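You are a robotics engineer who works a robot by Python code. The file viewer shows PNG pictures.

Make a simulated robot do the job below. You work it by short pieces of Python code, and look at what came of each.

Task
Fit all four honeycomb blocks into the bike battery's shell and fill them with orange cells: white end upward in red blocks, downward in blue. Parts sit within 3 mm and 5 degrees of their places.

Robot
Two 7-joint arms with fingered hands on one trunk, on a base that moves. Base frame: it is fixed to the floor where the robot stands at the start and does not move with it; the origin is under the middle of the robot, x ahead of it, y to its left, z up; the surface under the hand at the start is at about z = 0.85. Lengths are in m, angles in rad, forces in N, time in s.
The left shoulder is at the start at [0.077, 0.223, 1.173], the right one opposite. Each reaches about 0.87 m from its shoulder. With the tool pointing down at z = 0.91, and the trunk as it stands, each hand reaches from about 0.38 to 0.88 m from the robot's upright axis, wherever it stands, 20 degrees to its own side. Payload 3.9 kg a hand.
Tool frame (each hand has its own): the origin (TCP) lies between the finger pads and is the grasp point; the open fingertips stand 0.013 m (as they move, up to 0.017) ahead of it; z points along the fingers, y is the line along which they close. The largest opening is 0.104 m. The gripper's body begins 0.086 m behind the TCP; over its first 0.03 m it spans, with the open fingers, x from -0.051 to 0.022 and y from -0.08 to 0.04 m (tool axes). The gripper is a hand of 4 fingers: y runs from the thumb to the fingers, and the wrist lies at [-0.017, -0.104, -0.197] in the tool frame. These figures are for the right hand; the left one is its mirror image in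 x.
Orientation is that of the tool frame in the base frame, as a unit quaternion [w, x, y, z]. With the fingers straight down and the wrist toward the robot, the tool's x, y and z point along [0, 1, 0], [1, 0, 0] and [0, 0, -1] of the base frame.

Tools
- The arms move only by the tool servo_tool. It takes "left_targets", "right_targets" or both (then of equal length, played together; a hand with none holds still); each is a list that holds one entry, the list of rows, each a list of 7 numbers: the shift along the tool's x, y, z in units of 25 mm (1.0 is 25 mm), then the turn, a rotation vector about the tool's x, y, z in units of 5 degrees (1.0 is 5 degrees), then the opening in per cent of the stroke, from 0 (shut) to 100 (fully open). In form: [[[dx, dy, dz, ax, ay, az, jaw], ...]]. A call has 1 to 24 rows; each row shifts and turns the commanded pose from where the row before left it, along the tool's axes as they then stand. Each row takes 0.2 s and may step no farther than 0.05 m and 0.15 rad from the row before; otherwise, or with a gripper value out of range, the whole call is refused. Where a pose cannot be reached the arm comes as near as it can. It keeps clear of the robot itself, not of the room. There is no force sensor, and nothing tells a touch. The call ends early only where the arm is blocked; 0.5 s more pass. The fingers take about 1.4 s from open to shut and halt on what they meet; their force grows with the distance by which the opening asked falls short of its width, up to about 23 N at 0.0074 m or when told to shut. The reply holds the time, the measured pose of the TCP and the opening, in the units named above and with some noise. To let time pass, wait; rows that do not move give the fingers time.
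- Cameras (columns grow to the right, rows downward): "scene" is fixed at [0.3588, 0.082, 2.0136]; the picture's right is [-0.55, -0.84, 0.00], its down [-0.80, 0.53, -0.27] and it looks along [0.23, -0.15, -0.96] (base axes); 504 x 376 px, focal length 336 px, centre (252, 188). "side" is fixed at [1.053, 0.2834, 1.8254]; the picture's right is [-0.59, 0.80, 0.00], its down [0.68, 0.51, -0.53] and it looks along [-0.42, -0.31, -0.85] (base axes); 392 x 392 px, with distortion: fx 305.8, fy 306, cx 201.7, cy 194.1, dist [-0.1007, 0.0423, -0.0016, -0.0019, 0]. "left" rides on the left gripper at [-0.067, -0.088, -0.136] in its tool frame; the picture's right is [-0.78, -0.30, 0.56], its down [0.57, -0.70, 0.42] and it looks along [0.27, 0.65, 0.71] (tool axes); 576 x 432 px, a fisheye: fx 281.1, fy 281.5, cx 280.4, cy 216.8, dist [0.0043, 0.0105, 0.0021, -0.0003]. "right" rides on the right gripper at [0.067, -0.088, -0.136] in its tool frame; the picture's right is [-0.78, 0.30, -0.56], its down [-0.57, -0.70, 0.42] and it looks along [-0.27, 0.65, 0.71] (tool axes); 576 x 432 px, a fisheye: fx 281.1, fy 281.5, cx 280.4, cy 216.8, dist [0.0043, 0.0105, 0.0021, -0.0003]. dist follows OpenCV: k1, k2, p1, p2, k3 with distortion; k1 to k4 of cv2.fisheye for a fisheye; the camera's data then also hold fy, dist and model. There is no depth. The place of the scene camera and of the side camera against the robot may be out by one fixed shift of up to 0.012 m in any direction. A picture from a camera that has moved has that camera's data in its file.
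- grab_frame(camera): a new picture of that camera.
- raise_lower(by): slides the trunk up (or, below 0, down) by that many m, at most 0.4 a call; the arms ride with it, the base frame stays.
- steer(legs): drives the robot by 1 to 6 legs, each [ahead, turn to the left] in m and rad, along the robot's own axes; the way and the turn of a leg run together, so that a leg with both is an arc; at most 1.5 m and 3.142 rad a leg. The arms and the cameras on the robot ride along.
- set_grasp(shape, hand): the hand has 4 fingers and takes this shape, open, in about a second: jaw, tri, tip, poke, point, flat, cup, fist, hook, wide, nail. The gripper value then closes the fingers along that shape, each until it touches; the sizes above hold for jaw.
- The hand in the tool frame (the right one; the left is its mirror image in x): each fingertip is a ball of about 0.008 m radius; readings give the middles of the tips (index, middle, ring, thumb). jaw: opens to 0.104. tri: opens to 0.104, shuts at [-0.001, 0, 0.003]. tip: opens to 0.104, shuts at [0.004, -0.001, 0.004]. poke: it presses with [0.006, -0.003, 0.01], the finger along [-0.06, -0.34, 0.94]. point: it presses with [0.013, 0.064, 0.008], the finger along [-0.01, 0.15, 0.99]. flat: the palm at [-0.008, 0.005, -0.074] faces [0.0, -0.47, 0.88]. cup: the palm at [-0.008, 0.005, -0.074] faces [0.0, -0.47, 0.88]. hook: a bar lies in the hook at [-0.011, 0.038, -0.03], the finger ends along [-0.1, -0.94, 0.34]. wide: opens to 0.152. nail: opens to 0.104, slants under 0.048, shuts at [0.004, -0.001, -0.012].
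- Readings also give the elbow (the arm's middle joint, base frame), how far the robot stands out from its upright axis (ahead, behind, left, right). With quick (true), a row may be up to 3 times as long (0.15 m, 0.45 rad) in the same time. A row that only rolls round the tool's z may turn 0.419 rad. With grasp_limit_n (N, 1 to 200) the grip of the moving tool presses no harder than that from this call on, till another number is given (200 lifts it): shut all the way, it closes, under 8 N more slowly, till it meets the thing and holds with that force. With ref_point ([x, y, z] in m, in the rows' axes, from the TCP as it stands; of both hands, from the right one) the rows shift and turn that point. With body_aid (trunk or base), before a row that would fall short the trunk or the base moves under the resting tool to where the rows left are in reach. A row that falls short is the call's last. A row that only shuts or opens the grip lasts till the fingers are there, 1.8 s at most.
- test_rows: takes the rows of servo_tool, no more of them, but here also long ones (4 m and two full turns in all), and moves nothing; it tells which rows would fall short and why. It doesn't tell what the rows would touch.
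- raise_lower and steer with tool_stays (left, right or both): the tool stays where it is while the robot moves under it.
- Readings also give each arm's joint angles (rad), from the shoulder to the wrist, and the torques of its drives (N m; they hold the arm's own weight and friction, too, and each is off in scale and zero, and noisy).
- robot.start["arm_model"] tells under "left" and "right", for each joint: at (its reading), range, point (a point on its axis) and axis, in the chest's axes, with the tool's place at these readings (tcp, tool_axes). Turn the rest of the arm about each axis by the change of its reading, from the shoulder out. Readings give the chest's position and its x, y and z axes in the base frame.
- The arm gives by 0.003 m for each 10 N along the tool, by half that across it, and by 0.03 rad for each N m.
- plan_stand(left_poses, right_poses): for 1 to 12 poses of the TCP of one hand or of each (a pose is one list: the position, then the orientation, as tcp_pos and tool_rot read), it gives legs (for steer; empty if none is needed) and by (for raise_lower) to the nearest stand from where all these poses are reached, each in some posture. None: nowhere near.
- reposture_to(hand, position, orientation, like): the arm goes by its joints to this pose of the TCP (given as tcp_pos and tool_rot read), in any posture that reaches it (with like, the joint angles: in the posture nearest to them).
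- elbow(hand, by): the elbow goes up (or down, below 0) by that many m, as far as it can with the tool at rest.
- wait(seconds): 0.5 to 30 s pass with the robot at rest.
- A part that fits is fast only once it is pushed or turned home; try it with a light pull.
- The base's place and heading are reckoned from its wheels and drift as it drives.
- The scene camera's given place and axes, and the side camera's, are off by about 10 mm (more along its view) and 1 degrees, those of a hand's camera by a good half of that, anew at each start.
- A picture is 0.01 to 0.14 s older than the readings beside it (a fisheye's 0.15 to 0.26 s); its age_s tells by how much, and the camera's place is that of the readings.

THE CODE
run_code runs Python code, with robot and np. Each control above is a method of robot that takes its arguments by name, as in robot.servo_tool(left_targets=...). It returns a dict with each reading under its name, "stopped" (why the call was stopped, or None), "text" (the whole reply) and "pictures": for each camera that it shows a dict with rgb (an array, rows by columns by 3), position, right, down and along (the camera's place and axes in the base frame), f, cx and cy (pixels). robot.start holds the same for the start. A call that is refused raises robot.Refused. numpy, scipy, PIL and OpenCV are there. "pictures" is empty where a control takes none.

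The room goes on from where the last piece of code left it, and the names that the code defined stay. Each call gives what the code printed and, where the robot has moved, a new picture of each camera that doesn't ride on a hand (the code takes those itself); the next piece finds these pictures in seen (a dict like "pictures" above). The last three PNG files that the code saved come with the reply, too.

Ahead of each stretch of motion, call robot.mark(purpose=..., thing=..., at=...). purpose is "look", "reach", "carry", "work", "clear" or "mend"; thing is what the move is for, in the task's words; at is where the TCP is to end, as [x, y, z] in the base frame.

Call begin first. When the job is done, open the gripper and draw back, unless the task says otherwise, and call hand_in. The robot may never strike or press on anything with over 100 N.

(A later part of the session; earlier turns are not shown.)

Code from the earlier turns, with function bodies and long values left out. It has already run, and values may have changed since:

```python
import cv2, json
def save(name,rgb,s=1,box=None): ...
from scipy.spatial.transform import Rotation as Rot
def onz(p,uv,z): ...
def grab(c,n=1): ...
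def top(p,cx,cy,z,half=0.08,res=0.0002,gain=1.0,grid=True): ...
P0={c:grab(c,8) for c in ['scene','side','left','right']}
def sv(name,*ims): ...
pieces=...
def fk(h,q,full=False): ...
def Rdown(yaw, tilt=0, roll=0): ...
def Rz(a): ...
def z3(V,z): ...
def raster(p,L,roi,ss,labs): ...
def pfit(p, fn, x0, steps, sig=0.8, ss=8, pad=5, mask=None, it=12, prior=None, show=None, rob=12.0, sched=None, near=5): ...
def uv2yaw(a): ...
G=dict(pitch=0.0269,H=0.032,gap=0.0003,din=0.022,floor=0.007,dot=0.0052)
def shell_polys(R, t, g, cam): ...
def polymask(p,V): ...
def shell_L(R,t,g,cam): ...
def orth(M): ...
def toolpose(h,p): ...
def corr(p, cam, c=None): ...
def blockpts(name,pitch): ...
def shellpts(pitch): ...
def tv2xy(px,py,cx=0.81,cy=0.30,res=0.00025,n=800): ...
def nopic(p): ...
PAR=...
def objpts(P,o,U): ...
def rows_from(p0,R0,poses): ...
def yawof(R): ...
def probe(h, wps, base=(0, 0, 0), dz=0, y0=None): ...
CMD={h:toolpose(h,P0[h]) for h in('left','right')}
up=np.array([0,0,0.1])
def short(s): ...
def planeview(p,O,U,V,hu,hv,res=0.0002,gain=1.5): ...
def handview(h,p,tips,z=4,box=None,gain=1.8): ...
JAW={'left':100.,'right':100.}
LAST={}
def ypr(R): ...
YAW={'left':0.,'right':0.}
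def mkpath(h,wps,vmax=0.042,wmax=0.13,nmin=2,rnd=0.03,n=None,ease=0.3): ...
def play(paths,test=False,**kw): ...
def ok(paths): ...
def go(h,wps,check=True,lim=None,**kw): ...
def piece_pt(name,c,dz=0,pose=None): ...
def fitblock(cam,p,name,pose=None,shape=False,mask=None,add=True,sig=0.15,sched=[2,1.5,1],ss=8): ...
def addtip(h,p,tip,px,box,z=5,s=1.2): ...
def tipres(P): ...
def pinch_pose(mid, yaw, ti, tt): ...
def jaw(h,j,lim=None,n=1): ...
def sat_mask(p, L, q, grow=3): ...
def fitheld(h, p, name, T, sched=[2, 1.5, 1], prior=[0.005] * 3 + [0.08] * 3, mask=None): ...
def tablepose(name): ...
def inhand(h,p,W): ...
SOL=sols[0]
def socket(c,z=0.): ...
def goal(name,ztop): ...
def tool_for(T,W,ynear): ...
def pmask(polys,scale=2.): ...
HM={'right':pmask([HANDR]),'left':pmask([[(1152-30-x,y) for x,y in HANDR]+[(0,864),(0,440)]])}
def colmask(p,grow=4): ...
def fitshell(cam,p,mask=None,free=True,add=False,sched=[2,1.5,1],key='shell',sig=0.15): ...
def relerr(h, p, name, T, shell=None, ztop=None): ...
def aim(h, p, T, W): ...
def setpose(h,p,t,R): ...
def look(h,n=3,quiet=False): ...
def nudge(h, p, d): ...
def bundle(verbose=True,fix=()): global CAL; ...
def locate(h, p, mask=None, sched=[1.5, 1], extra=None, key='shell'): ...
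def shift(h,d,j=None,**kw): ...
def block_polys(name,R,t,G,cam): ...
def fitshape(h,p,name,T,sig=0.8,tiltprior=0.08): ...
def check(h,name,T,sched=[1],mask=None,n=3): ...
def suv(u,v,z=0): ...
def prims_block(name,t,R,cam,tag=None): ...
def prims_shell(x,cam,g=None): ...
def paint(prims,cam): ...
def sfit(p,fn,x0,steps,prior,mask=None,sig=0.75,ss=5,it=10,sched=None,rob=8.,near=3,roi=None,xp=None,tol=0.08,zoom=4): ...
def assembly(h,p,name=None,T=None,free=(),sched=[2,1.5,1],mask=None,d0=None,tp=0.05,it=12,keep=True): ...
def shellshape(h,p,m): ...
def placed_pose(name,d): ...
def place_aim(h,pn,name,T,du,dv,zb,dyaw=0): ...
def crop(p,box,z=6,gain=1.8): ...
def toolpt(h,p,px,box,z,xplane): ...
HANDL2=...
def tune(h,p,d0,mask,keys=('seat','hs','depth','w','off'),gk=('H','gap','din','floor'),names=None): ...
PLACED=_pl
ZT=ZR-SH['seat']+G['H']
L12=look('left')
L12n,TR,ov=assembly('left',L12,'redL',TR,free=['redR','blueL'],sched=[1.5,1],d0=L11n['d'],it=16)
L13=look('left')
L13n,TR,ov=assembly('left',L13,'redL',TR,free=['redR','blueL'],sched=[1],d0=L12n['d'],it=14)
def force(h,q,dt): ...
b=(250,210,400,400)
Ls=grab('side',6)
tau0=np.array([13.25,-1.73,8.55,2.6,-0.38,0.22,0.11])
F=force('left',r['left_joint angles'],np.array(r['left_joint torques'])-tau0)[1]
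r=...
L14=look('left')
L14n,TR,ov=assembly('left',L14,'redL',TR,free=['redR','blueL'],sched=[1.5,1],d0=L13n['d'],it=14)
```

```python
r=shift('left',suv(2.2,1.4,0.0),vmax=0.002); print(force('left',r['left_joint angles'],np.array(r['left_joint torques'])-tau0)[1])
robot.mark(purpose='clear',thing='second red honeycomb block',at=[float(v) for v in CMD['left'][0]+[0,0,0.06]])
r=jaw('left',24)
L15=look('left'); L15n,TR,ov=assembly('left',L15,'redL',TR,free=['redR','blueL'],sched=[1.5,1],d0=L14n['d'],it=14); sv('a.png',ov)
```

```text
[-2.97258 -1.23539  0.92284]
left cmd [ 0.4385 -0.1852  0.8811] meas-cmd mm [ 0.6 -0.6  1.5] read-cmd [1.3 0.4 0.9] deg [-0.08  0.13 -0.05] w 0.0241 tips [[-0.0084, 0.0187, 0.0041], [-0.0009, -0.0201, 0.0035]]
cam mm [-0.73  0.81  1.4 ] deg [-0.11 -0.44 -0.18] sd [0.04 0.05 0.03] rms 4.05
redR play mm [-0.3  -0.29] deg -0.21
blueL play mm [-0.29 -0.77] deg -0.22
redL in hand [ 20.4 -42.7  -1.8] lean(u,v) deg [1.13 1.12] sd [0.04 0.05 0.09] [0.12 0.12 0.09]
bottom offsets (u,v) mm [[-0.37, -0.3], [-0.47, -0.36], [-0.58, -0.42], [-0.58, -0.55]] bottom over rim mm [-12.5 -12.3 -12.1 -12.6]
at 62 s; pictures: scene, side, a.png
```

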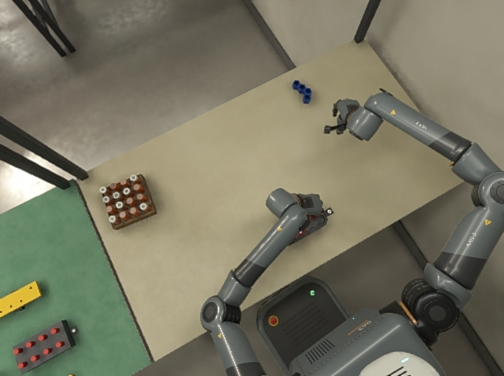

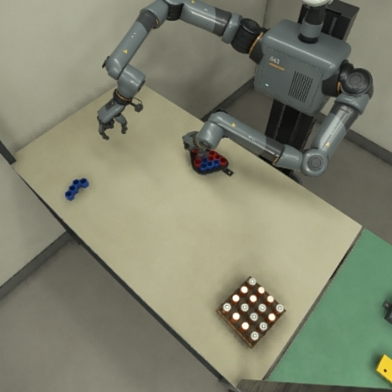

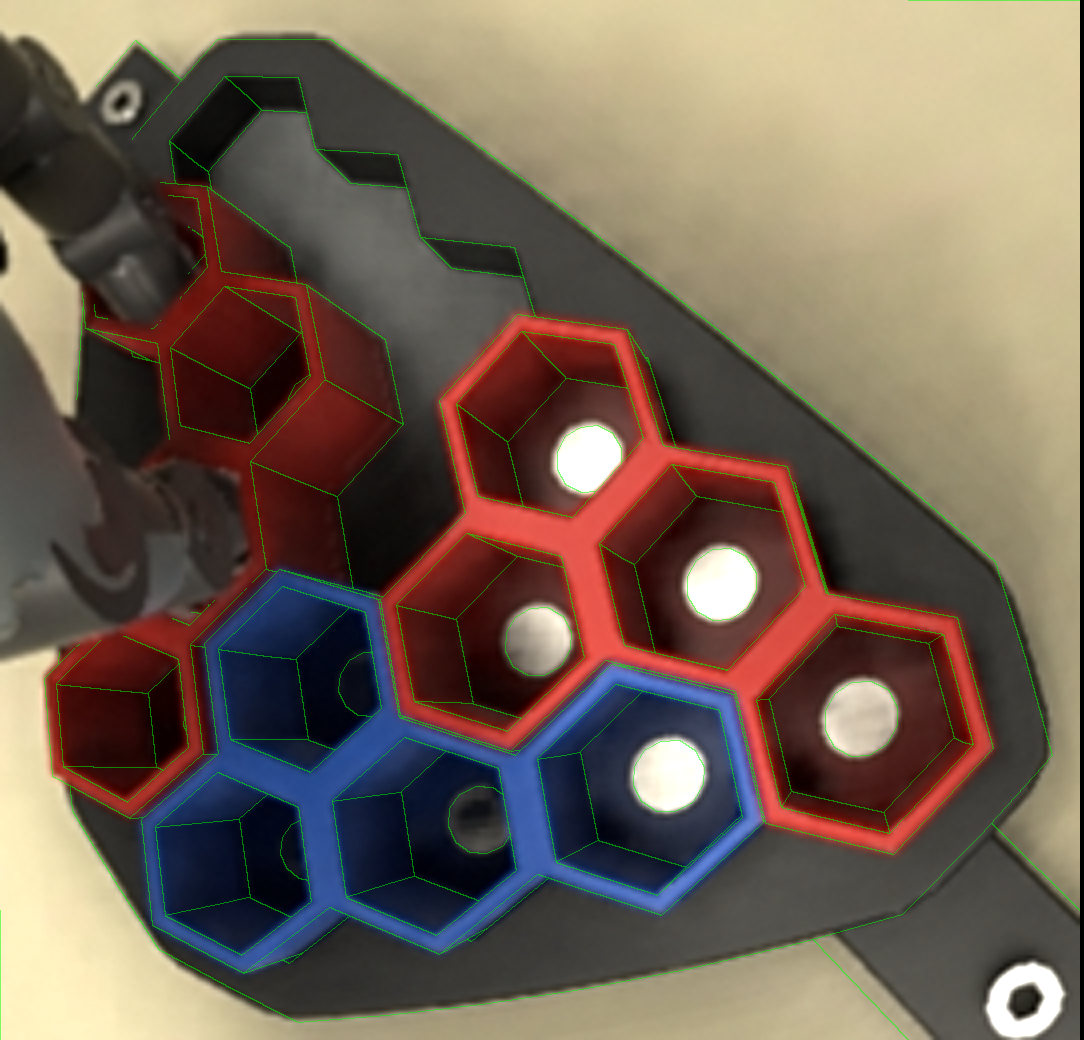

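```python
PLACED['redL']=np.array([-0.0001,-0.0001,0.0])
def cratept(i,j,z): x=PAR['crate']; return Rz(x[2])@np.array([i*0.036,-j*0.036,0])+[x[0],x[1],z]
print(PAR['crate'],np.degrees(PAR['crate'][2]),cratept(3,0,0),cratept(3,3,0),cratept(0,3,0))
q=corr(P0['scene'],'scene')
for z in (0.2,0.3): print(z,onz(q,[(257,318),(270,300),(305,277),(322,285),(348,320),(275,365)],z)[:,:2].round(2).tolist())
print(onz(q,[(188,342),(431,201),(87,172),(366,42),(116,276)],0.852)[:,:2].round(3).tolist())
p0=CMD['left'][0]
for base in [(0.11,0,0),(0.14,0,0),(0.12,0.0,-12)]:
  for ys in (-75,-100,-120):
    out=[]
    for c,s in [((3,0),(5,0)),((3,3),(0,0)),((0,3),(1,3))]:
        y=-42
        out.append(probe('left',[(p0+[0,0,0.1]+np.array([base[0],0,0]),YAW['left']),(cratept(*c,1.0),y),(cratept(*c,0.92),y),(cratept(*c,1.0),y),(socket(s,1.0),ys),(socket(s,0.94),ys)],base)[:125].replace('left hand would fall short','X').replace('(1 is at the shoulder)',''))
    print(base,ys,out)
```

```text
[ 0.77716  0.37084 -0.18212] -10.434886358008573 [0.88338 0.35128 0.     ] [0.86382 0.24507 0.     ] [0.7576  0.26463 0.     ]
0.2 [[0.19, 0.18], [0.23, 0.08], [0.22, -0.14], [0.14, -0.19], [-0.07, -0.19], [-0.03, 0.23]]
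0.3 [[0.2, 0.18], [0.23, 0.08], [0.23, -0.13], [0.15, -0.17], [-0.05, -0.18], [-0.01, 0.22]]
[[0.313, 0.37], [0.233, -0.58], [1.008, 0.386], [0.877, -0.803], [0.622, 0.468]]
(0.11, 0, 0) -75 ['X: row 2, 3, 4 (row 2: the arm is stretched; short by 0.018 m and 0.035 rad; another posture of the ', 'every row is in reach', 'every row is in reach']
(0.11, 0, 0) -100 ['X: row 2, 3, 4 (row 2: the arm is stretched; short by 0.018 m and 0.035 rad; another posture of the ', 'every row is in reach', 'every row is in reach']
(0.11, 0, 0) -120 ['X: row 2, 3, 4 (row 2: the arm is stretched; short by 0.018 m and 0.035 rad; another posture of the ', 'every row is in reach', 'every row is in reach']
(0.14, 0, 0) -75 ['every row is in reach', 'every row is in reach', 'every row is in reach']
(0.14, 0, 0) -100 ['every row is in reach', 'every row is in reach', 'every row is in reach']
(0.14, 0, 0) -120 ['every row is in reach', 'every row is in reach', 'every row is in reach']
(0.12, 0.0, -12) -75 ['every row is in reach', 'X: row 5, 6 (row 5: joint 4, 6 at its end ; short by 0.184 m and 0.192 rad; an', 'every row is in reach']
(0.12, 0.0, -12) -100 ['every row is in reach', 'X: row 5, 6 (row 5: joint 4, 5 at its end ; short by 0.068 m and 0.122 rad; an', 'every row is in reach']
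(0.12, 0.0, -12) -120 ['every row is in reach', 'every row is in reach', 'every row is in reach']
at 62 s; pictures: scene, side
```

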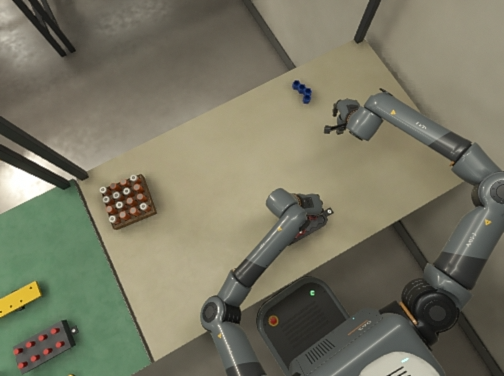

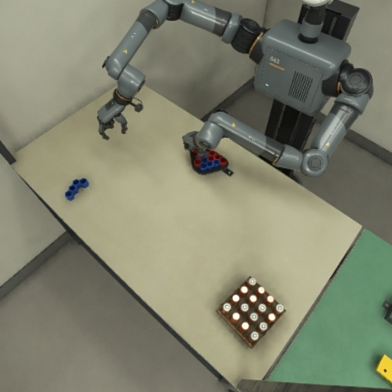

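```python
p0=CMD['left'][0]; e0=Rot.from_matrix(Rdown(YAW['left']).T@CMD['left'][1]).as_rotvec(); y0=YAW['left']
c0=cratept(0,3,1.0); tgt=c0-[0.13,0,0]
robot.mark(purpose='clear',thing='second red honeycomb block',at=[float(v) for v in tgt])
pa=[(p0+[0,0,dz],CMD['left'][1].copy(),j,y0) for dz,j in ((0.001,28),(0.003,29),(0.007,30),(0.014,30))]
sv_=(CMD['left'],JAW['left']); CMD['left']=(pa[-1][0],pa[-1][1]); JAW['left']=30
pb=mkpath('left',[(p0+[0,0,0.09],y0,32,e0),(tgt,-42,36)],rnd=0.04); CMD['left'],JAW['left']=sv_
ok({'left':pa+pb}); r=play({'left':pa+pb}); L16=look('left')
S1={c:grab(c,6) for c in('scene','side')}
sv('a.png',crop(S1['scene'],(265,195,340,255),10,1.4),crop(S1['side'],(175,130,240,185),11,1.4))
```

```text
left cmd [0.6276 0.2646 1.    ] meas-cmd mm [-0.8 -0.7 -0. ] read-cmd [ 0.6 -0.1 -0.5] deg [-0.1  -0.39 -0.02] w 0.0375 tips [[-0.0092, 0.0255, 0.0042], [0.0, -0.0272, 0.0034]]
at 67 s; pictures: scene, side, a.png
```

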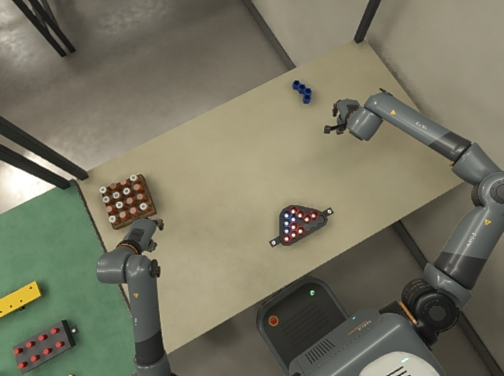

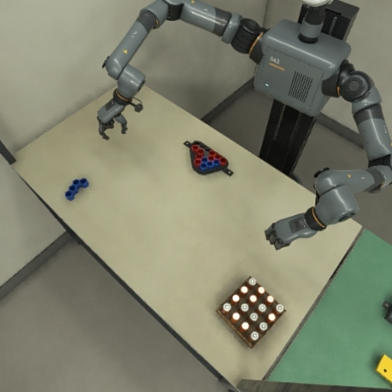

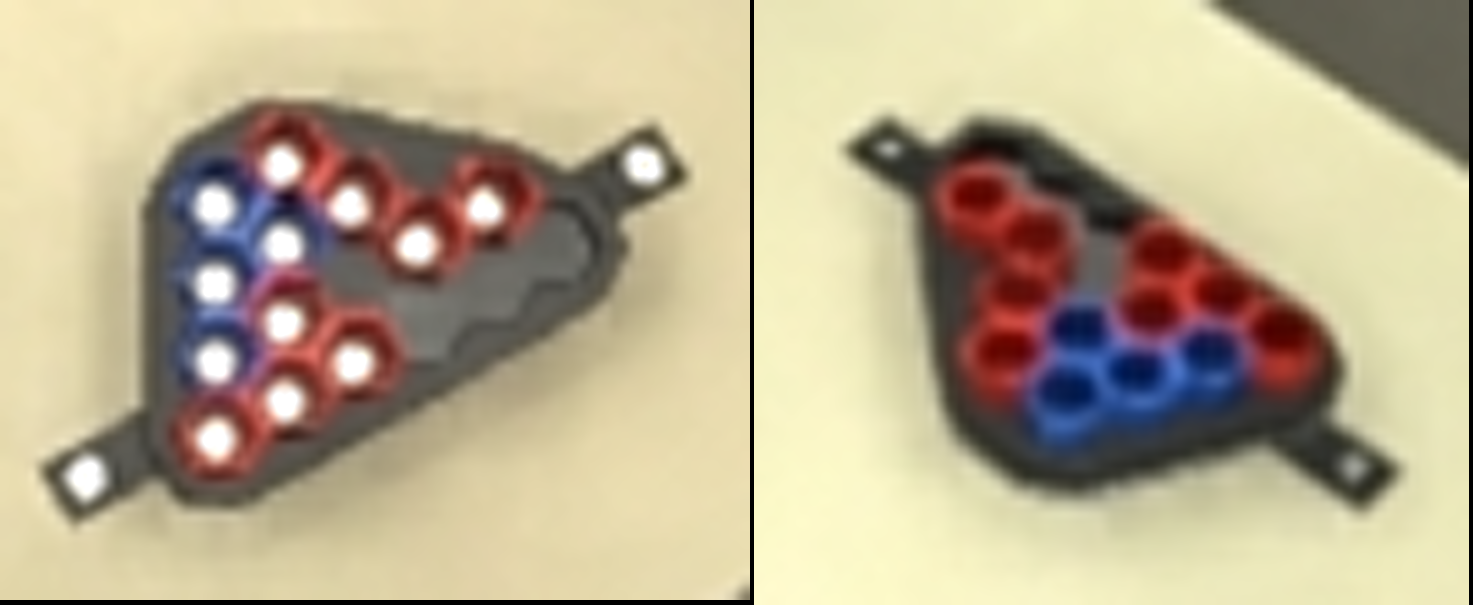

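```python
hd=np.degrees(PAR['blueR'][2]); print(hd,pieces['blueR'],SOL['blueR'])
# thumb in piece cell (3,-1), index in piece cell (1,0)
g=piece_pt('blueR',(2,-0.5),-0.0052); yy=hd+150
tg,y=pinch_pose(g,yy,(0.0085,0.0195,0.0042),(0.0,-0.021,0.0032)); print(tg,y)
s=socket((3,0.5),0.881); rot_=np.degrees(PAR['shell'][2])+180-hd-360; print(rot_)
print(probe('right',[(tg+up*0.3,y),(tg,y),(tg+up*0.7,y),(s+up*0.8,y+rot_),(s,y+rot_)],(0.13,0,0),y0=YAW['right']))
R2=look('right'); ODO0=np.array(LAST['robot x, y, heading'])
robot.mark(purpose='reach',thing='far blue honeycomb block and the crate of cells',at=[float(v) for v in tg])
r=robot.steer(legs=[[0.13,0.0]]); LAST.clear(); LAST.update(r); print(r['text'])
```

```text
-162.3692688465201 [(0, 0), (1, 0), (2, 0), (3, -1)] (3, [(5, 0), (4, 0), (3, 0), (2, 1)])
[ 0.8212  -0.4564   0.87743] -24.2222730142641
-112.39920229251953
every row is in reach
right cmd [ 0.62 -0.42  1.  ] meas-cmd mm [ 1.7  0.5 -1.1] read-cmd [-0.1 -0.2 -0.5] deg [ 0.09 -0.    0.09] w 0.0472 tips [[0.0089, 0.03, 0.004], [0.0001, -0.032, 0.0026]]
t: 68.0
left_tcp_pos: [0.7571, 0.2593, 1.0017]
left_tool_rot: [0.001, 0.915, 0.404, 0.0]
left_grip_width: 0.0375
left_shape: tip
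left_fingertips: [[-0.0092, 0.0255, 0.0042], [0.0113, -0.0027, -0.0461], [0.0303, -0.0064, -0.0534], [0.0, -0.0272, 0.0034]]
left_joint angles: [0.642, 0.955, -0.269, 1.752, 1.283, -1.386, -0.169]
left_joint torques: [13.09, 10.35, 9.02, 1.68, -0.51, 0.43, 0.13]
left_elbow: [0.3771, 0.4335, 1.0653]
right_tcp_pos: [0.7455, -0.4243, 1.0014]
right_tool_rot: [0.001, 0.889, 0.457, 0.0]
right_grip_width: 0.0472
right_shape: tip
right_fingertips: [[0.0089, 0.03, 0.004], [-0.0116, -0.0033, -0.0463], [-0.03, -0.0069, -0.0541], [0.0001, -0.032, 0.0026]]
right_joint angles: [1.735, 1.552, -1.857, 1.524, -1.78, 0.981, -2.093]
right_joint torques: [12.77, 3.52, 10.37, -1.93, 0.36, -0.58, 0.18]
right_elbow: [0.3364, -0.4682, 1.2852]
trunk travel left (down, up): [-0.626, 0.314]
robot x, y, heading: [0.13, -0.0015, -0.005]
stands out: [0.683, 0.235, 0.514, 0.538]
chest position: [0.1286, -0.0006, 1.1728]
chest axes: [[1.0, -0.0062, 0.0023], [0.0062, 1.0, 0.0], [-0.0023, 0.0, 1.0]]
at 68 s; pictures: scene, side
```

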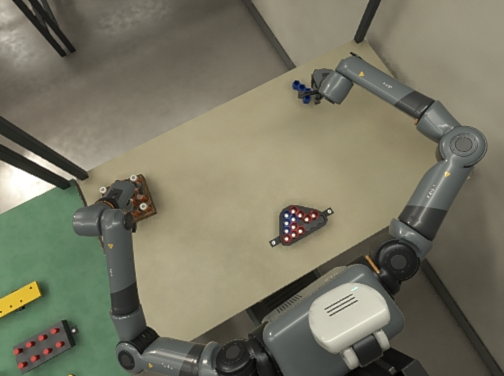

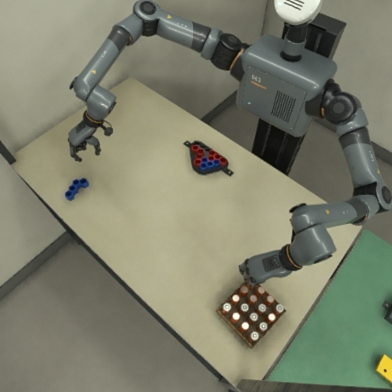

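```python
OLD={h:CMD[h] for h in CMD}; YOLD=dict(YAW)
def setbase(dx,dy,da):
    for h in CMD:
        CMD[h]=(Rz(da)@OLD[h][0]+[dx,dy,0],Rz(da)@OLD[h][1]); YAW[h]=YOLD[h]+np.degrees(da)
setbase(0.129,-0.002,-0.0062)
R3=look('right',4); L17=look('left',4)
xa,_=fitblock('right',R2,'blueR',add=False); xb,o=fitblock('right',R3,'blueR',add=False,sched=[3,2,1.5,1]); print(PAR['blueR'])
sv('a.png',cv2.resize(np.clip(L17['rgb']*1.2,0,255).astype(np.uint8),None,fx=2,fy=2,interpolation=cv2.INTER_CUBIC),o)
sv('b.png',top(corr(L16,'left'),0.82,0.30,0.9235,0.1,0.00025,1.1),top(corr(L17,'left'),0.82,0.30,0.9235,0.1,0.00025,1.1))
```

```text
right cmd [ 0.7464 -0.4258  1.    ] meas-cmd mm [0.1 2.2 0.8] read-cmd [-0.9  1.5  1.4] deg [-0.05  0.12  0.09] w 0.0472 tips [[0.0089, 0.03, 0.004], [0.0001, -0.032, 0.0026]]
left cmd [0.7582 0.2587 1.    ] meas-cmd mm [-1.2  2.4  2.3] read-cmd [-1.1  0.6  1.7] deg [-0.14 -0.09 -0.05] w 0.0375 tips [[-0.0092, 0.0255, 0.0042], [0.0, -0.0272, 0.0034]]
right blueR [ 0.87287 -0.44957 -2.83406  0.02724] deg -162.38 sd [0.00008 0.00006 0.00133 0.00003] rms 3.9
right blueR [ 0.86965 -0.45244 -2.8362   0.02735] deg -162.5 sd [0.00006 0.00005 0.00103 0.00003] rms 3.7
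[ 0.87083 -0.44905 -2.83388]
at 68 s; pictures: a.png, b.png
```

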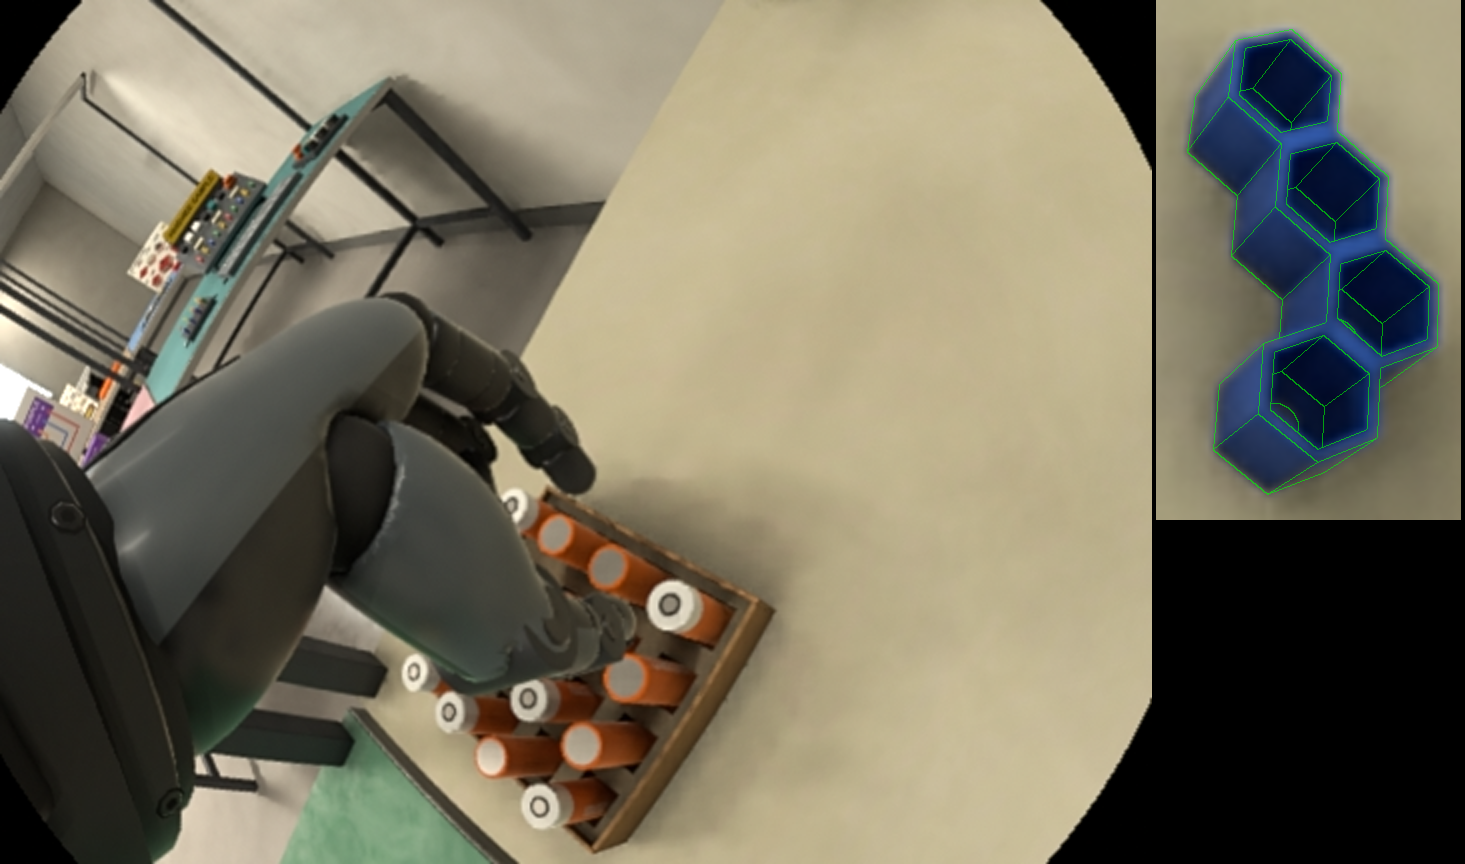

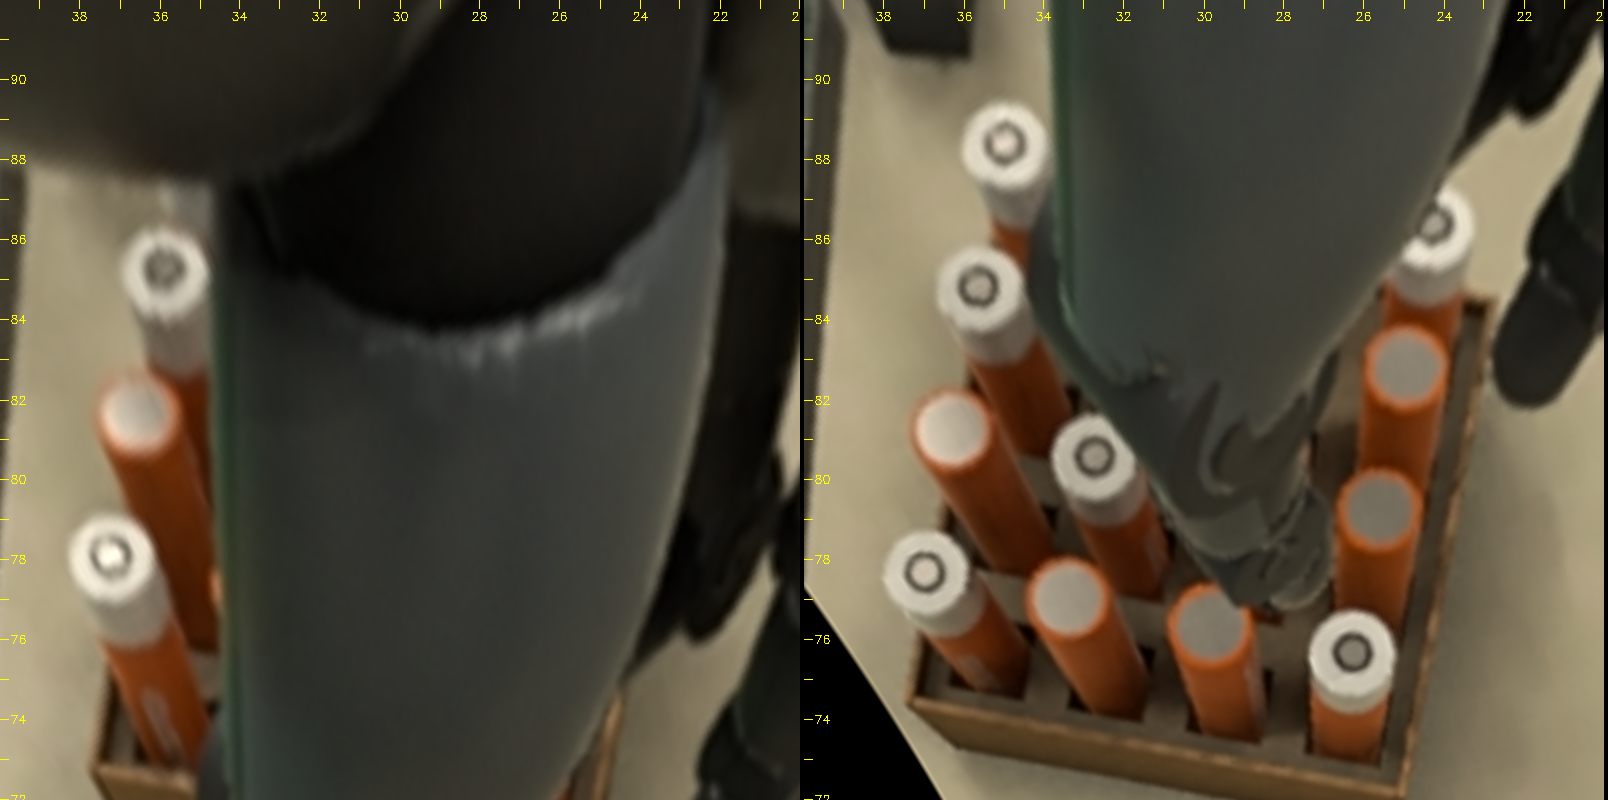

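```python
setbase(0.129,0.0002,-0.0062)
robot.mark(purpose='reach',thing='far blue honeycomb block',at=[float(v) for v in tg])
r=go('right',[(tg+[-0.003,0.001,0.05],y,29),(tg+[0,0,0.022],y,28)],rnd=0.02,vmax=0.035)
R4=look('right'); print(r['right_joint angles'],r['chest axes'])
HANDR2=[(1122-x,yv) for x,yv in HANDL2[1:-2]]; HANDR2=[(1152,430)]+[(x+10,yv+12) for x,yv in HANDR2]+[(990,864),(1152,864)]
x1,o1=fitblock('right',R4,'blueR',mask=pmask([HANDR2]),add=False); print(PAR['blueR'])
sv('a.png',o1,handview('right',R4,R4['tips'][[0,3]],4,(170,150,380,380),gain=1.5))
```

```text
right cmd [ 0.8212 -0.4564  0.8994] meas-cmd mm [ 1.5  1.3 -0.2] read-cmd [ 0.1  2.1 -0. ] deg [-0.01 -0.24  0.36] w 0.0287 tips [[0.0092, 0.0207, 0.0037], [-0.0006, -0.0232, 0.0031]]
[1.428, 1.269, -1.806, 1.049, -1.534, 0.649, -2.515] [[1.0, -0.0057, -0.0003], [0.0057, 1.0, 0.0], [0.0003, 0.0, 1.0]]
right blueR [ 0.8693  -0.45089 -2.83098  0.02704] deg -162.2 sd [0.00004 0.00004 0.00087 0.00002] rms 4.3
[ 0.87083 -0.44905 -2.83388]
at 70 s; pictures: scene, side, a.png
```

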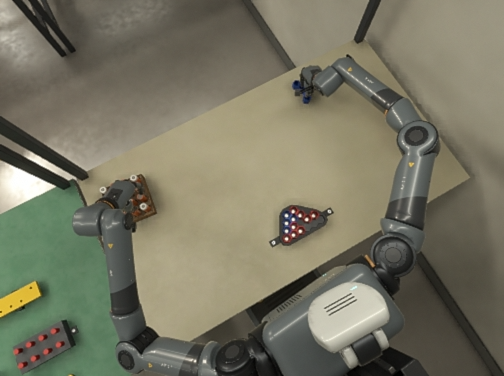

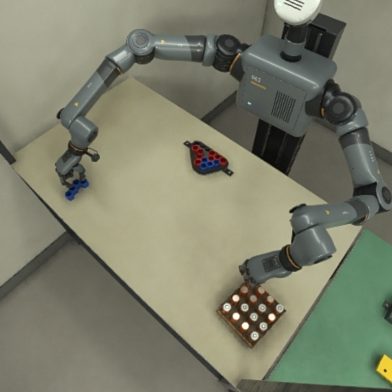

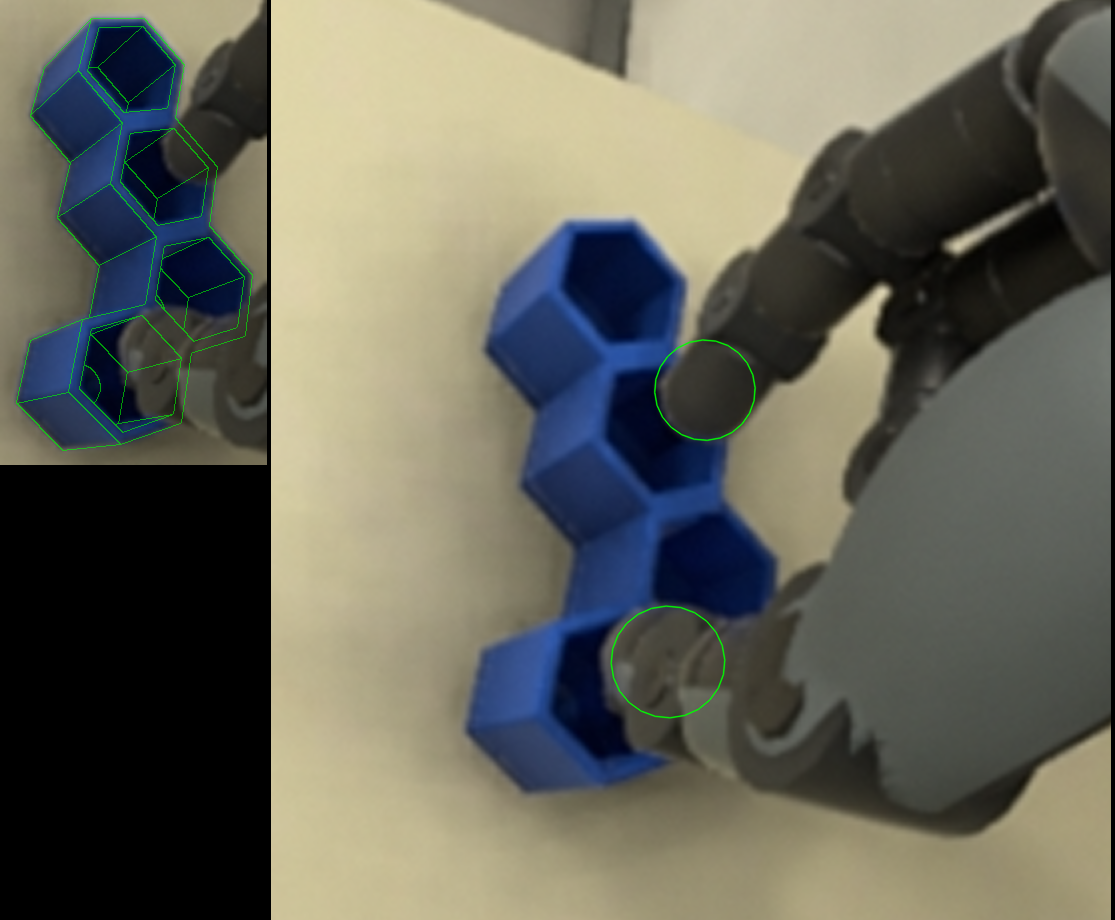

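```python
pose=x1[:3]; g=piece_pt('blueR',(2,-0.5),-0.0058,pose); yy=np.degrees(pose[2])+150
tg,y=pinch_pose(g,yy,(0.0086,0.0185,0.0038),(-0.0004,-0.0212,0.0031)); print(tg,y)
r=go('right',[(tg+[0,0,0.015],y,24.5),(tg,y,24.5)],vmax=0.006,rnd=0.002); print(r['right_fingertips'],r['right_joint torques'])
r=jaw('right',0,lim=10); R5=look('right'); HM['right']=pmask([HANDR2])
TB,ov=fitheld('right',R5,'blueR',inhand('right',R5,(piece_pt('blueR',(0,0),0,pose),Rz(pose[2]))),mask=HM['right']); print(pose,np.degrees(pose[2]))
sv('a.png',ov,handview('right',R5,R5['tips'][[0,3]],4,(170,150,380,380),gain=1.5))
```

```text
[ 0.82023 -0.45849  0.87658] -24.97640596528897
[[0.0089, 0.02, 0.0049], [-0.0115, -0.0035, -0.0448], [-0.03, -0.0069, -0.0541], [-0.0002, -0.0217, 0.003]] [15.23, 8.22, 8.6, -3.02, 0.59, -0.73, 0.16]
right cmd [ 0.8202 -0.4585  0.8766] meas-cmd mm [ 2.   0.8 -0.9] read-cmd [ 1.   0.4 -1.3] deg [-0.   -0.21  0.17] w 0.022 tips [[0.0079, 0.0161, 0.0039], [-0.0011, -0.0187, 0.0018]]
blueR in hand [ 0.02836  0.04035 -0.00342] world [ 0.86879 -0.44982  0.88001] yaw -161.24 z axis(deg) [ 1.23 -1.14] sd [0.00005 0.00006 0.00012 0.00239 0.00249 0.00131] rms 4.2
[ 0.8693  -0.45089 -2.83098] -162.20333315667267
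at 73 s; pictures: scene, side, a.png
```

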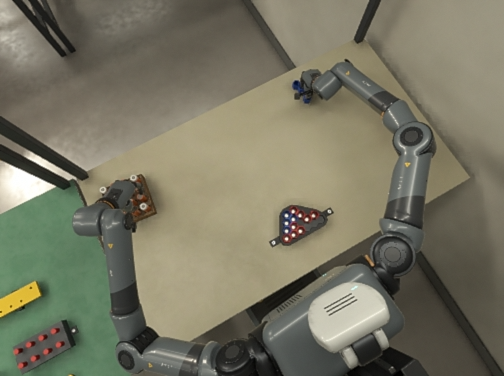

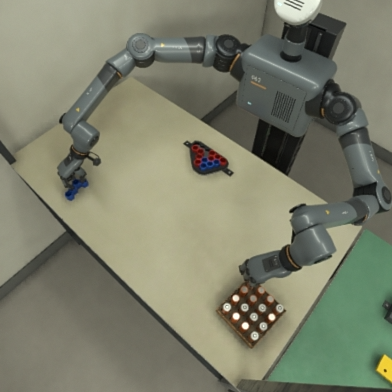

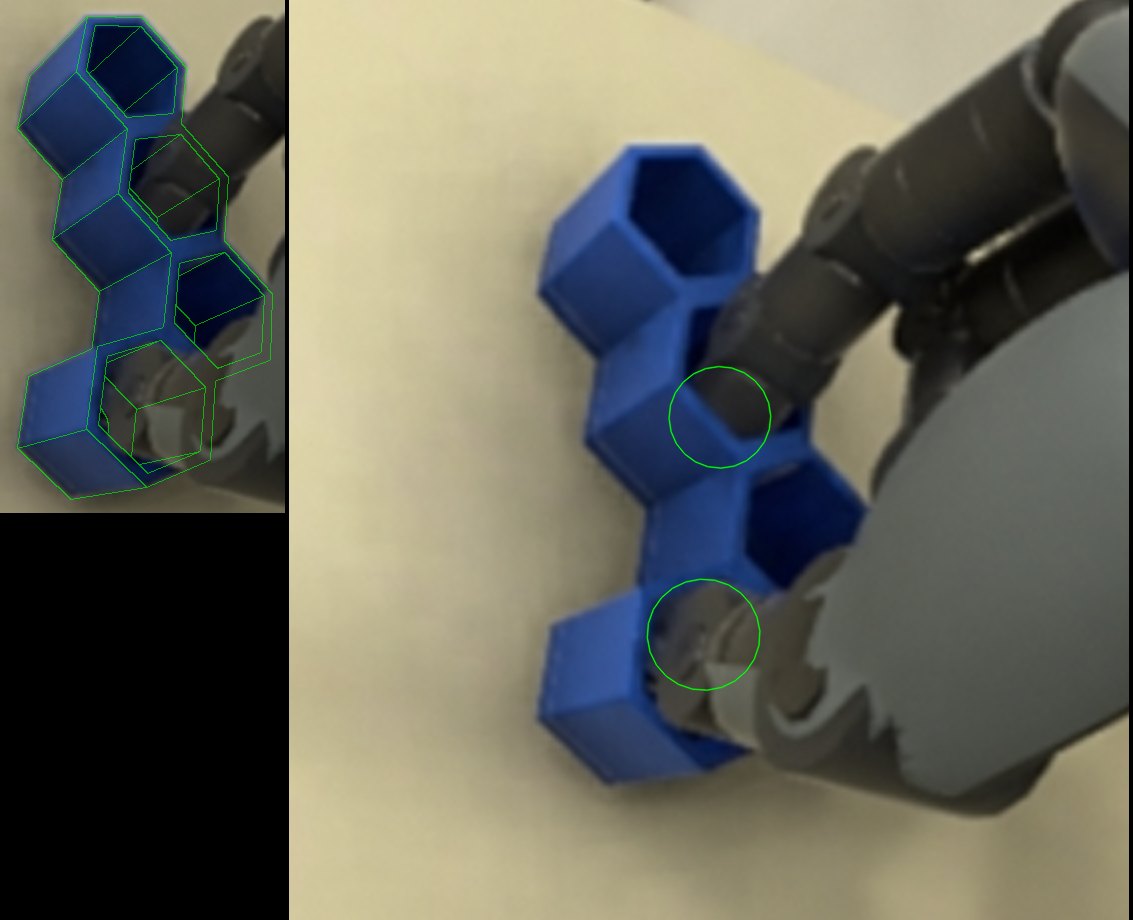

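```python
t_,R_=placed_pose('blueR',np.array([0,-0.0003,0])); t_[2]=ZT+0.008+G['H']; t,y,e=tool_for(TB,(t_,R_),-137); print(t,y,np.degrees(e))
robot.mark(purpose='carry',thing='last blue honeycomb block into the shell',at=[float(t[0]),float(t[1]),0.882])
p0=CMD['right'][0]
r=go('right',[(p0+[-0.005,0.002,0.06],YAW['right'],0),(t+[0,0,0.035],y,0,e*0.7),(t,y,0,e*0.7)],rnd=0.035); print(r['right_joint angles'],r['right_elbow'],r['right_joint torques'])
R6=look('right'); save('a.png',np.clip(R6['rgb']*1.5,0,255),2)
```

```text
[ 0.40776 -0.16498  0.9153 ] -138.48691608064007 [-1.59123 -0.51229  0.00711]
[1.656, 1.065, -1.855, 2.162, -1.201, 1.614, 0.548] [0.448, -0.3869, 1.2591] [10.39, 4.06, 7.57, 1.22, 1.12, 0.57, 0.18]
right cmd [ 0.4078 -0.165   0.9153] meas-cmd mm [4.6 0.4 2.3] read-cmd [2.8 0.7 1. ] deg [-0.23  0.13 -0.04] w 0.0218 tips [[0.0079, 0.0161, 0.0039], [0.0001, -0.018, 0.0024]]
at 77 s; pictures: scene, side, a.png
```

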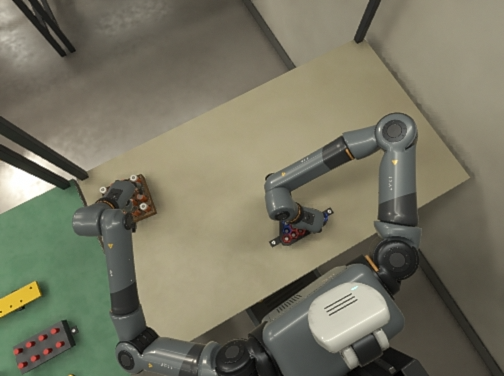

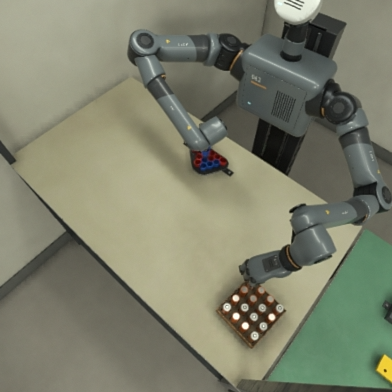

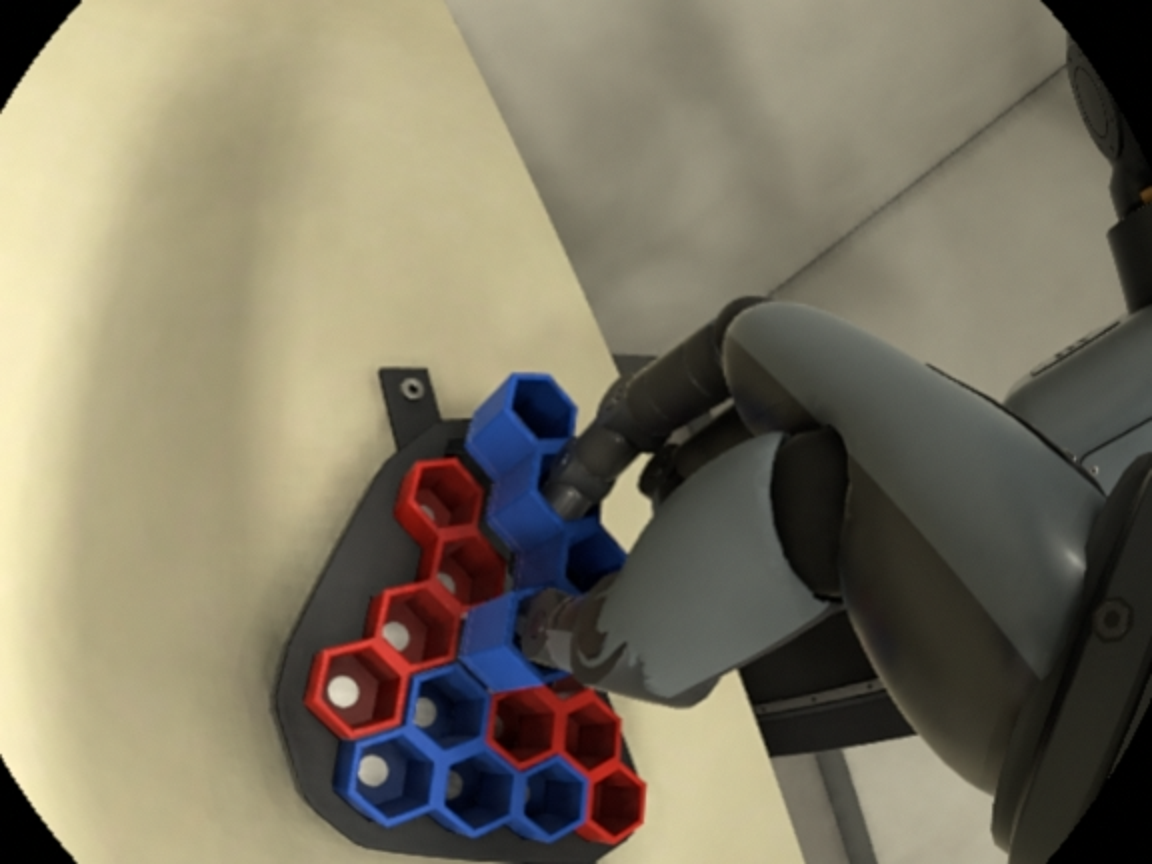

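```python
HANDR2=[(1152,440),(1090,480),(930,350),(760,285),(700,315),(620,372),(595,415),(555,458),(545,505),(565,525),(600,512),(640,490),(650,520),(622,572),(585,592),(550,583),(520,605),(515,645),(545,675),(690,715),(840,620),(990,800),(1000,864),(1152,864)]
HM['right']=pmask([HANDR2]); allp=['redR','blueL','redL']
R6n,TB,ov=assembly('right',R6,'blueR',TB,free=allp,sched=[3,2.5,2,1.5,1],it=20)
R6n,TB,ov=assembly('right',R6,'blueR',TB,free=allp,sched=None,d0=R6n['d'],it=12); sv('a.png',ov)
```

```text
cam mm [2.7  0.65 1.27] deg [-0.23 -0.01  0.01] sd [0.07 0.06 0.04] rms 3.73
redR play mm [-0.29 -0.24] deg -0.0
blueL play mm [-0.54 -0.71] deg 0.01
redL play mm [-0.05  0.38] deg 0.07
blueR in hand [27.6 41.2 -2.9] lean(u,v) deg [ 0.27 -1.48] sd [0.04 0.06 0.09] [0.08 0.1  0.06]
bottom offsets (u,v) mm [[-0.55, 1.91], [-0.53, 2.84], [-0.52, 3.76], [0.3, 4.21]] bottom over rim mm [23.1 23.2 23.4 24.1]
cam mm [2.34 0.43 1.27] deg [-0.11 -0.13  0.11] sd [0.06 0.06 0.04] rms 3.73
redR play mm [-0.28 -0.36] deg 0.07
blueL play mm [-0.61 -0.85] deg 0.11
redL play mm [-0.11  0.39] deg 0.22
blueR in hand [27.5 41.2 -2.9] lean(u,v) deg [ 0.29 -1.61] sd [0.04 0.06 0.09] [0.08 0.1  0.06]
bottom offsets (u,v) mm [[-0.41, 1.9], [-0.4, 2.73], [-0.38, 3.57], [0.35, 3.96]] bottom over rim mm [22.7 22.9 23.  23.8]
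at 77 s; pictures: a.png
```

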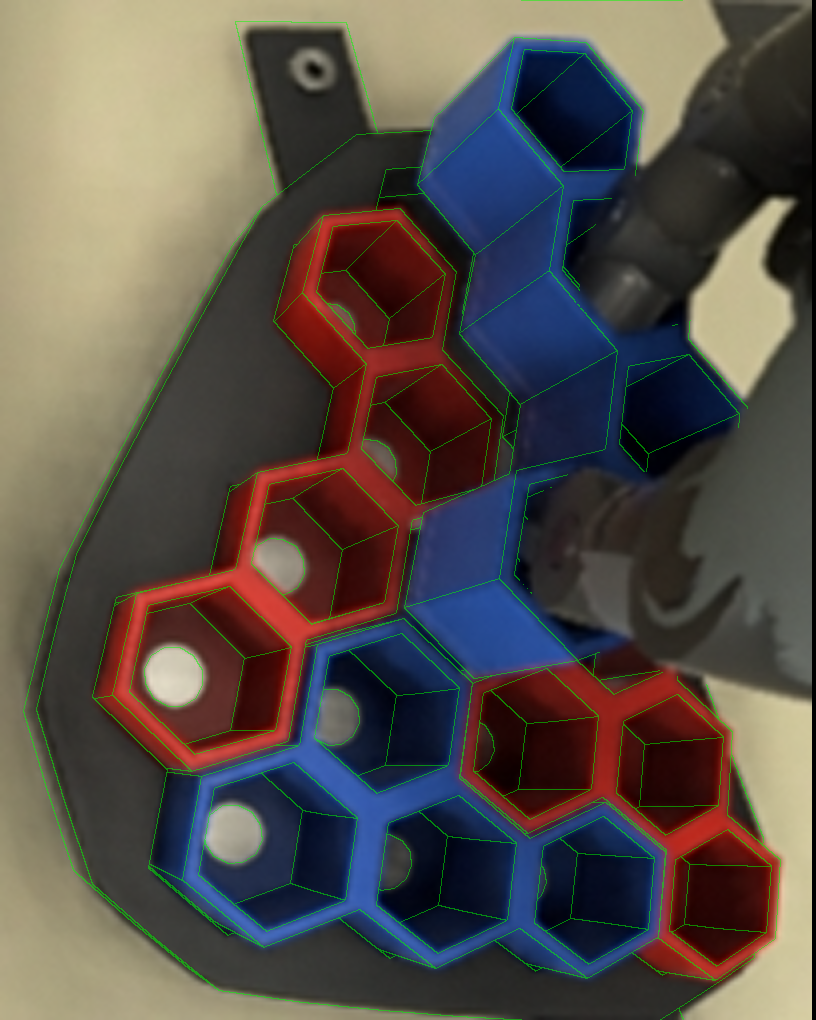

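```python
t,y,e=place_aim('right',R6n,'blueR',TB,-0.1,-0.45,15.7)
r=go('right',[(t+[0,0,0.004],y,0,e),(t,y,0,e)],vmax=0.003,wmax=0.02,rnd=0.001); tau0=np.array(r['right_joint torques']); print(tau0)
R7=look('right'); R7n,TB,ov=assembly('right',R7,'blueR',TB,free=allp,sched=[1.5,1],d0=R6n['d'],it=16); sv('a.png',ov)
```

```text
step mm [-3.19  0.31 -7.49] yaw 1.8 rest [-2.43 -1.32  0.03]
[10.41  4.92  7.37  2.17  1.11  0.52  0.15]
right cmd [ 0.4046 -0.1647  0.9078] meas-cmd mm [ 4.  -1.9  0.1] read-cmd [1.5 0.9 0.5] deg [0.19 0.27 0.07] w 0.0216 tips [[0.0079, 0.0161, 0.0039], [-0.0005, -0.0184, 0.0019]]
cam mm [1.72 0.39 0.92] deg [ 0.14 -0.19  0.1 ] sd [0.07 0.06 0.04] rms 3.76
redR play mm [-0.38 -0.21] deg 0.24
blueL play mm [-0.72 -0.66] deg 0.24
redL play mm [-0.25  0.65] deg 0.27
blueR in hand [28.3 40.9 -1.9] lean(u,v) deg [1.91 1.74] sd [0.05 0.06 0.1 ] [0.11 0.11 0.07]
bottom offsets (u,v) mm [[-1.06, -1.08], [-1.04, -1.56], [-1.02, -2.03], [-1.45, -2.29]] bottom over rim mm [14.  14.9 15.9 15.6]
at 79 s; pictures: scene, side, a.png
```

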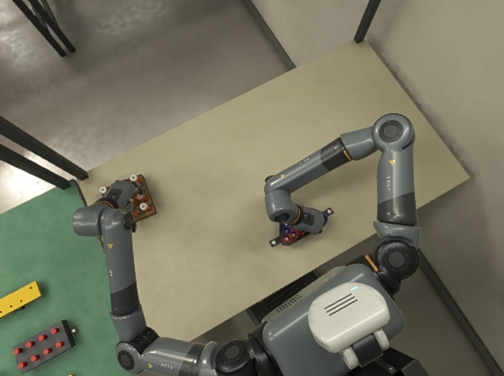

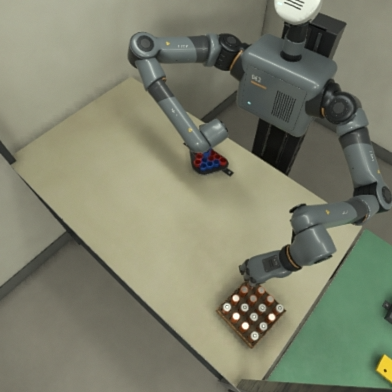

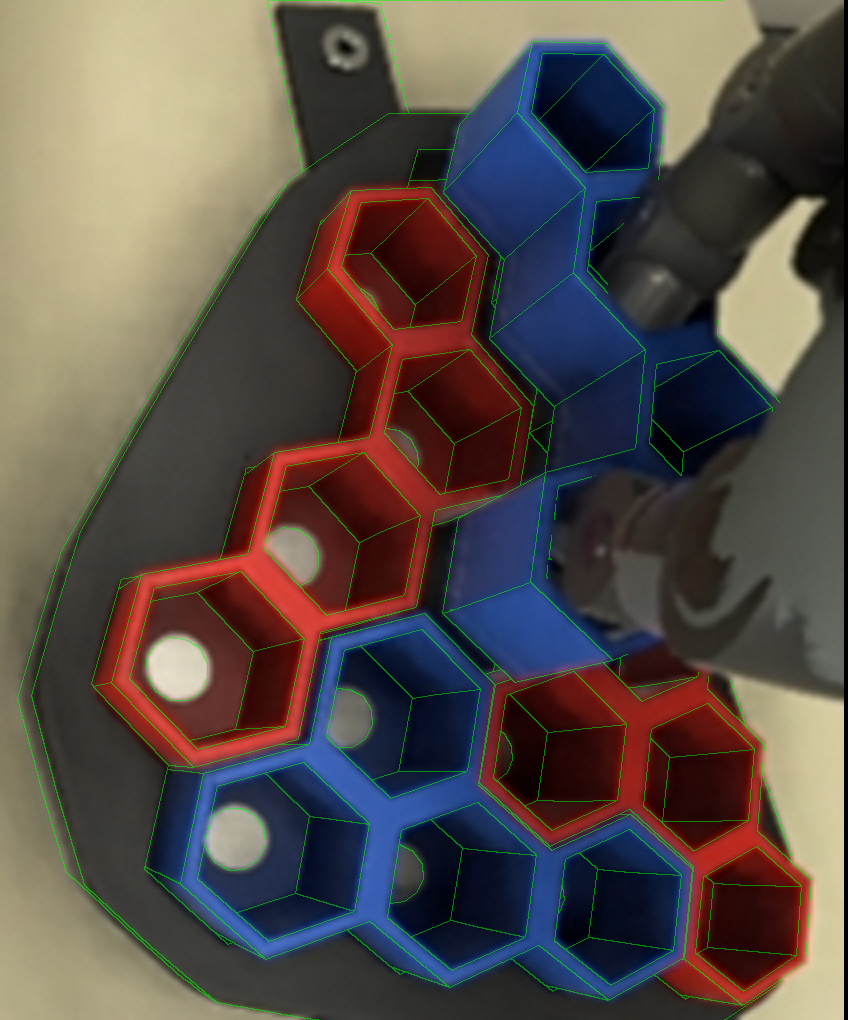

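```python
b=(215,175,335,360)
A_,B_,C_=crop(R5,b,5,2),crop(R6,b,5,2),crop(R7,b,5,2); sv('a.png',np.stack([A_[...,2],B_[...,2],B_[...,2]],-1),np.stack([B_[...,2],C_[...,2],C_[...,2]],-1),C_)
R7b=look('right'); print(np.abs(R7b['rgb']-R7['rgb'])[175:360,215:335].mean())
```

```text
right cmd [ 0.4046 -0.1647  0.9078] meas-cmd mm [ 4.  -1.9  0.1] read-cmd [1.5 0.9 0.5] deg [0.19 0.27 0.07] w 0.0216 tips [[0.0079, 0.0161, 0.0039], [-0.0005, -0.0184, 0.0019]]
4.0337937937937935
at 79 s; pictures: a.png
```

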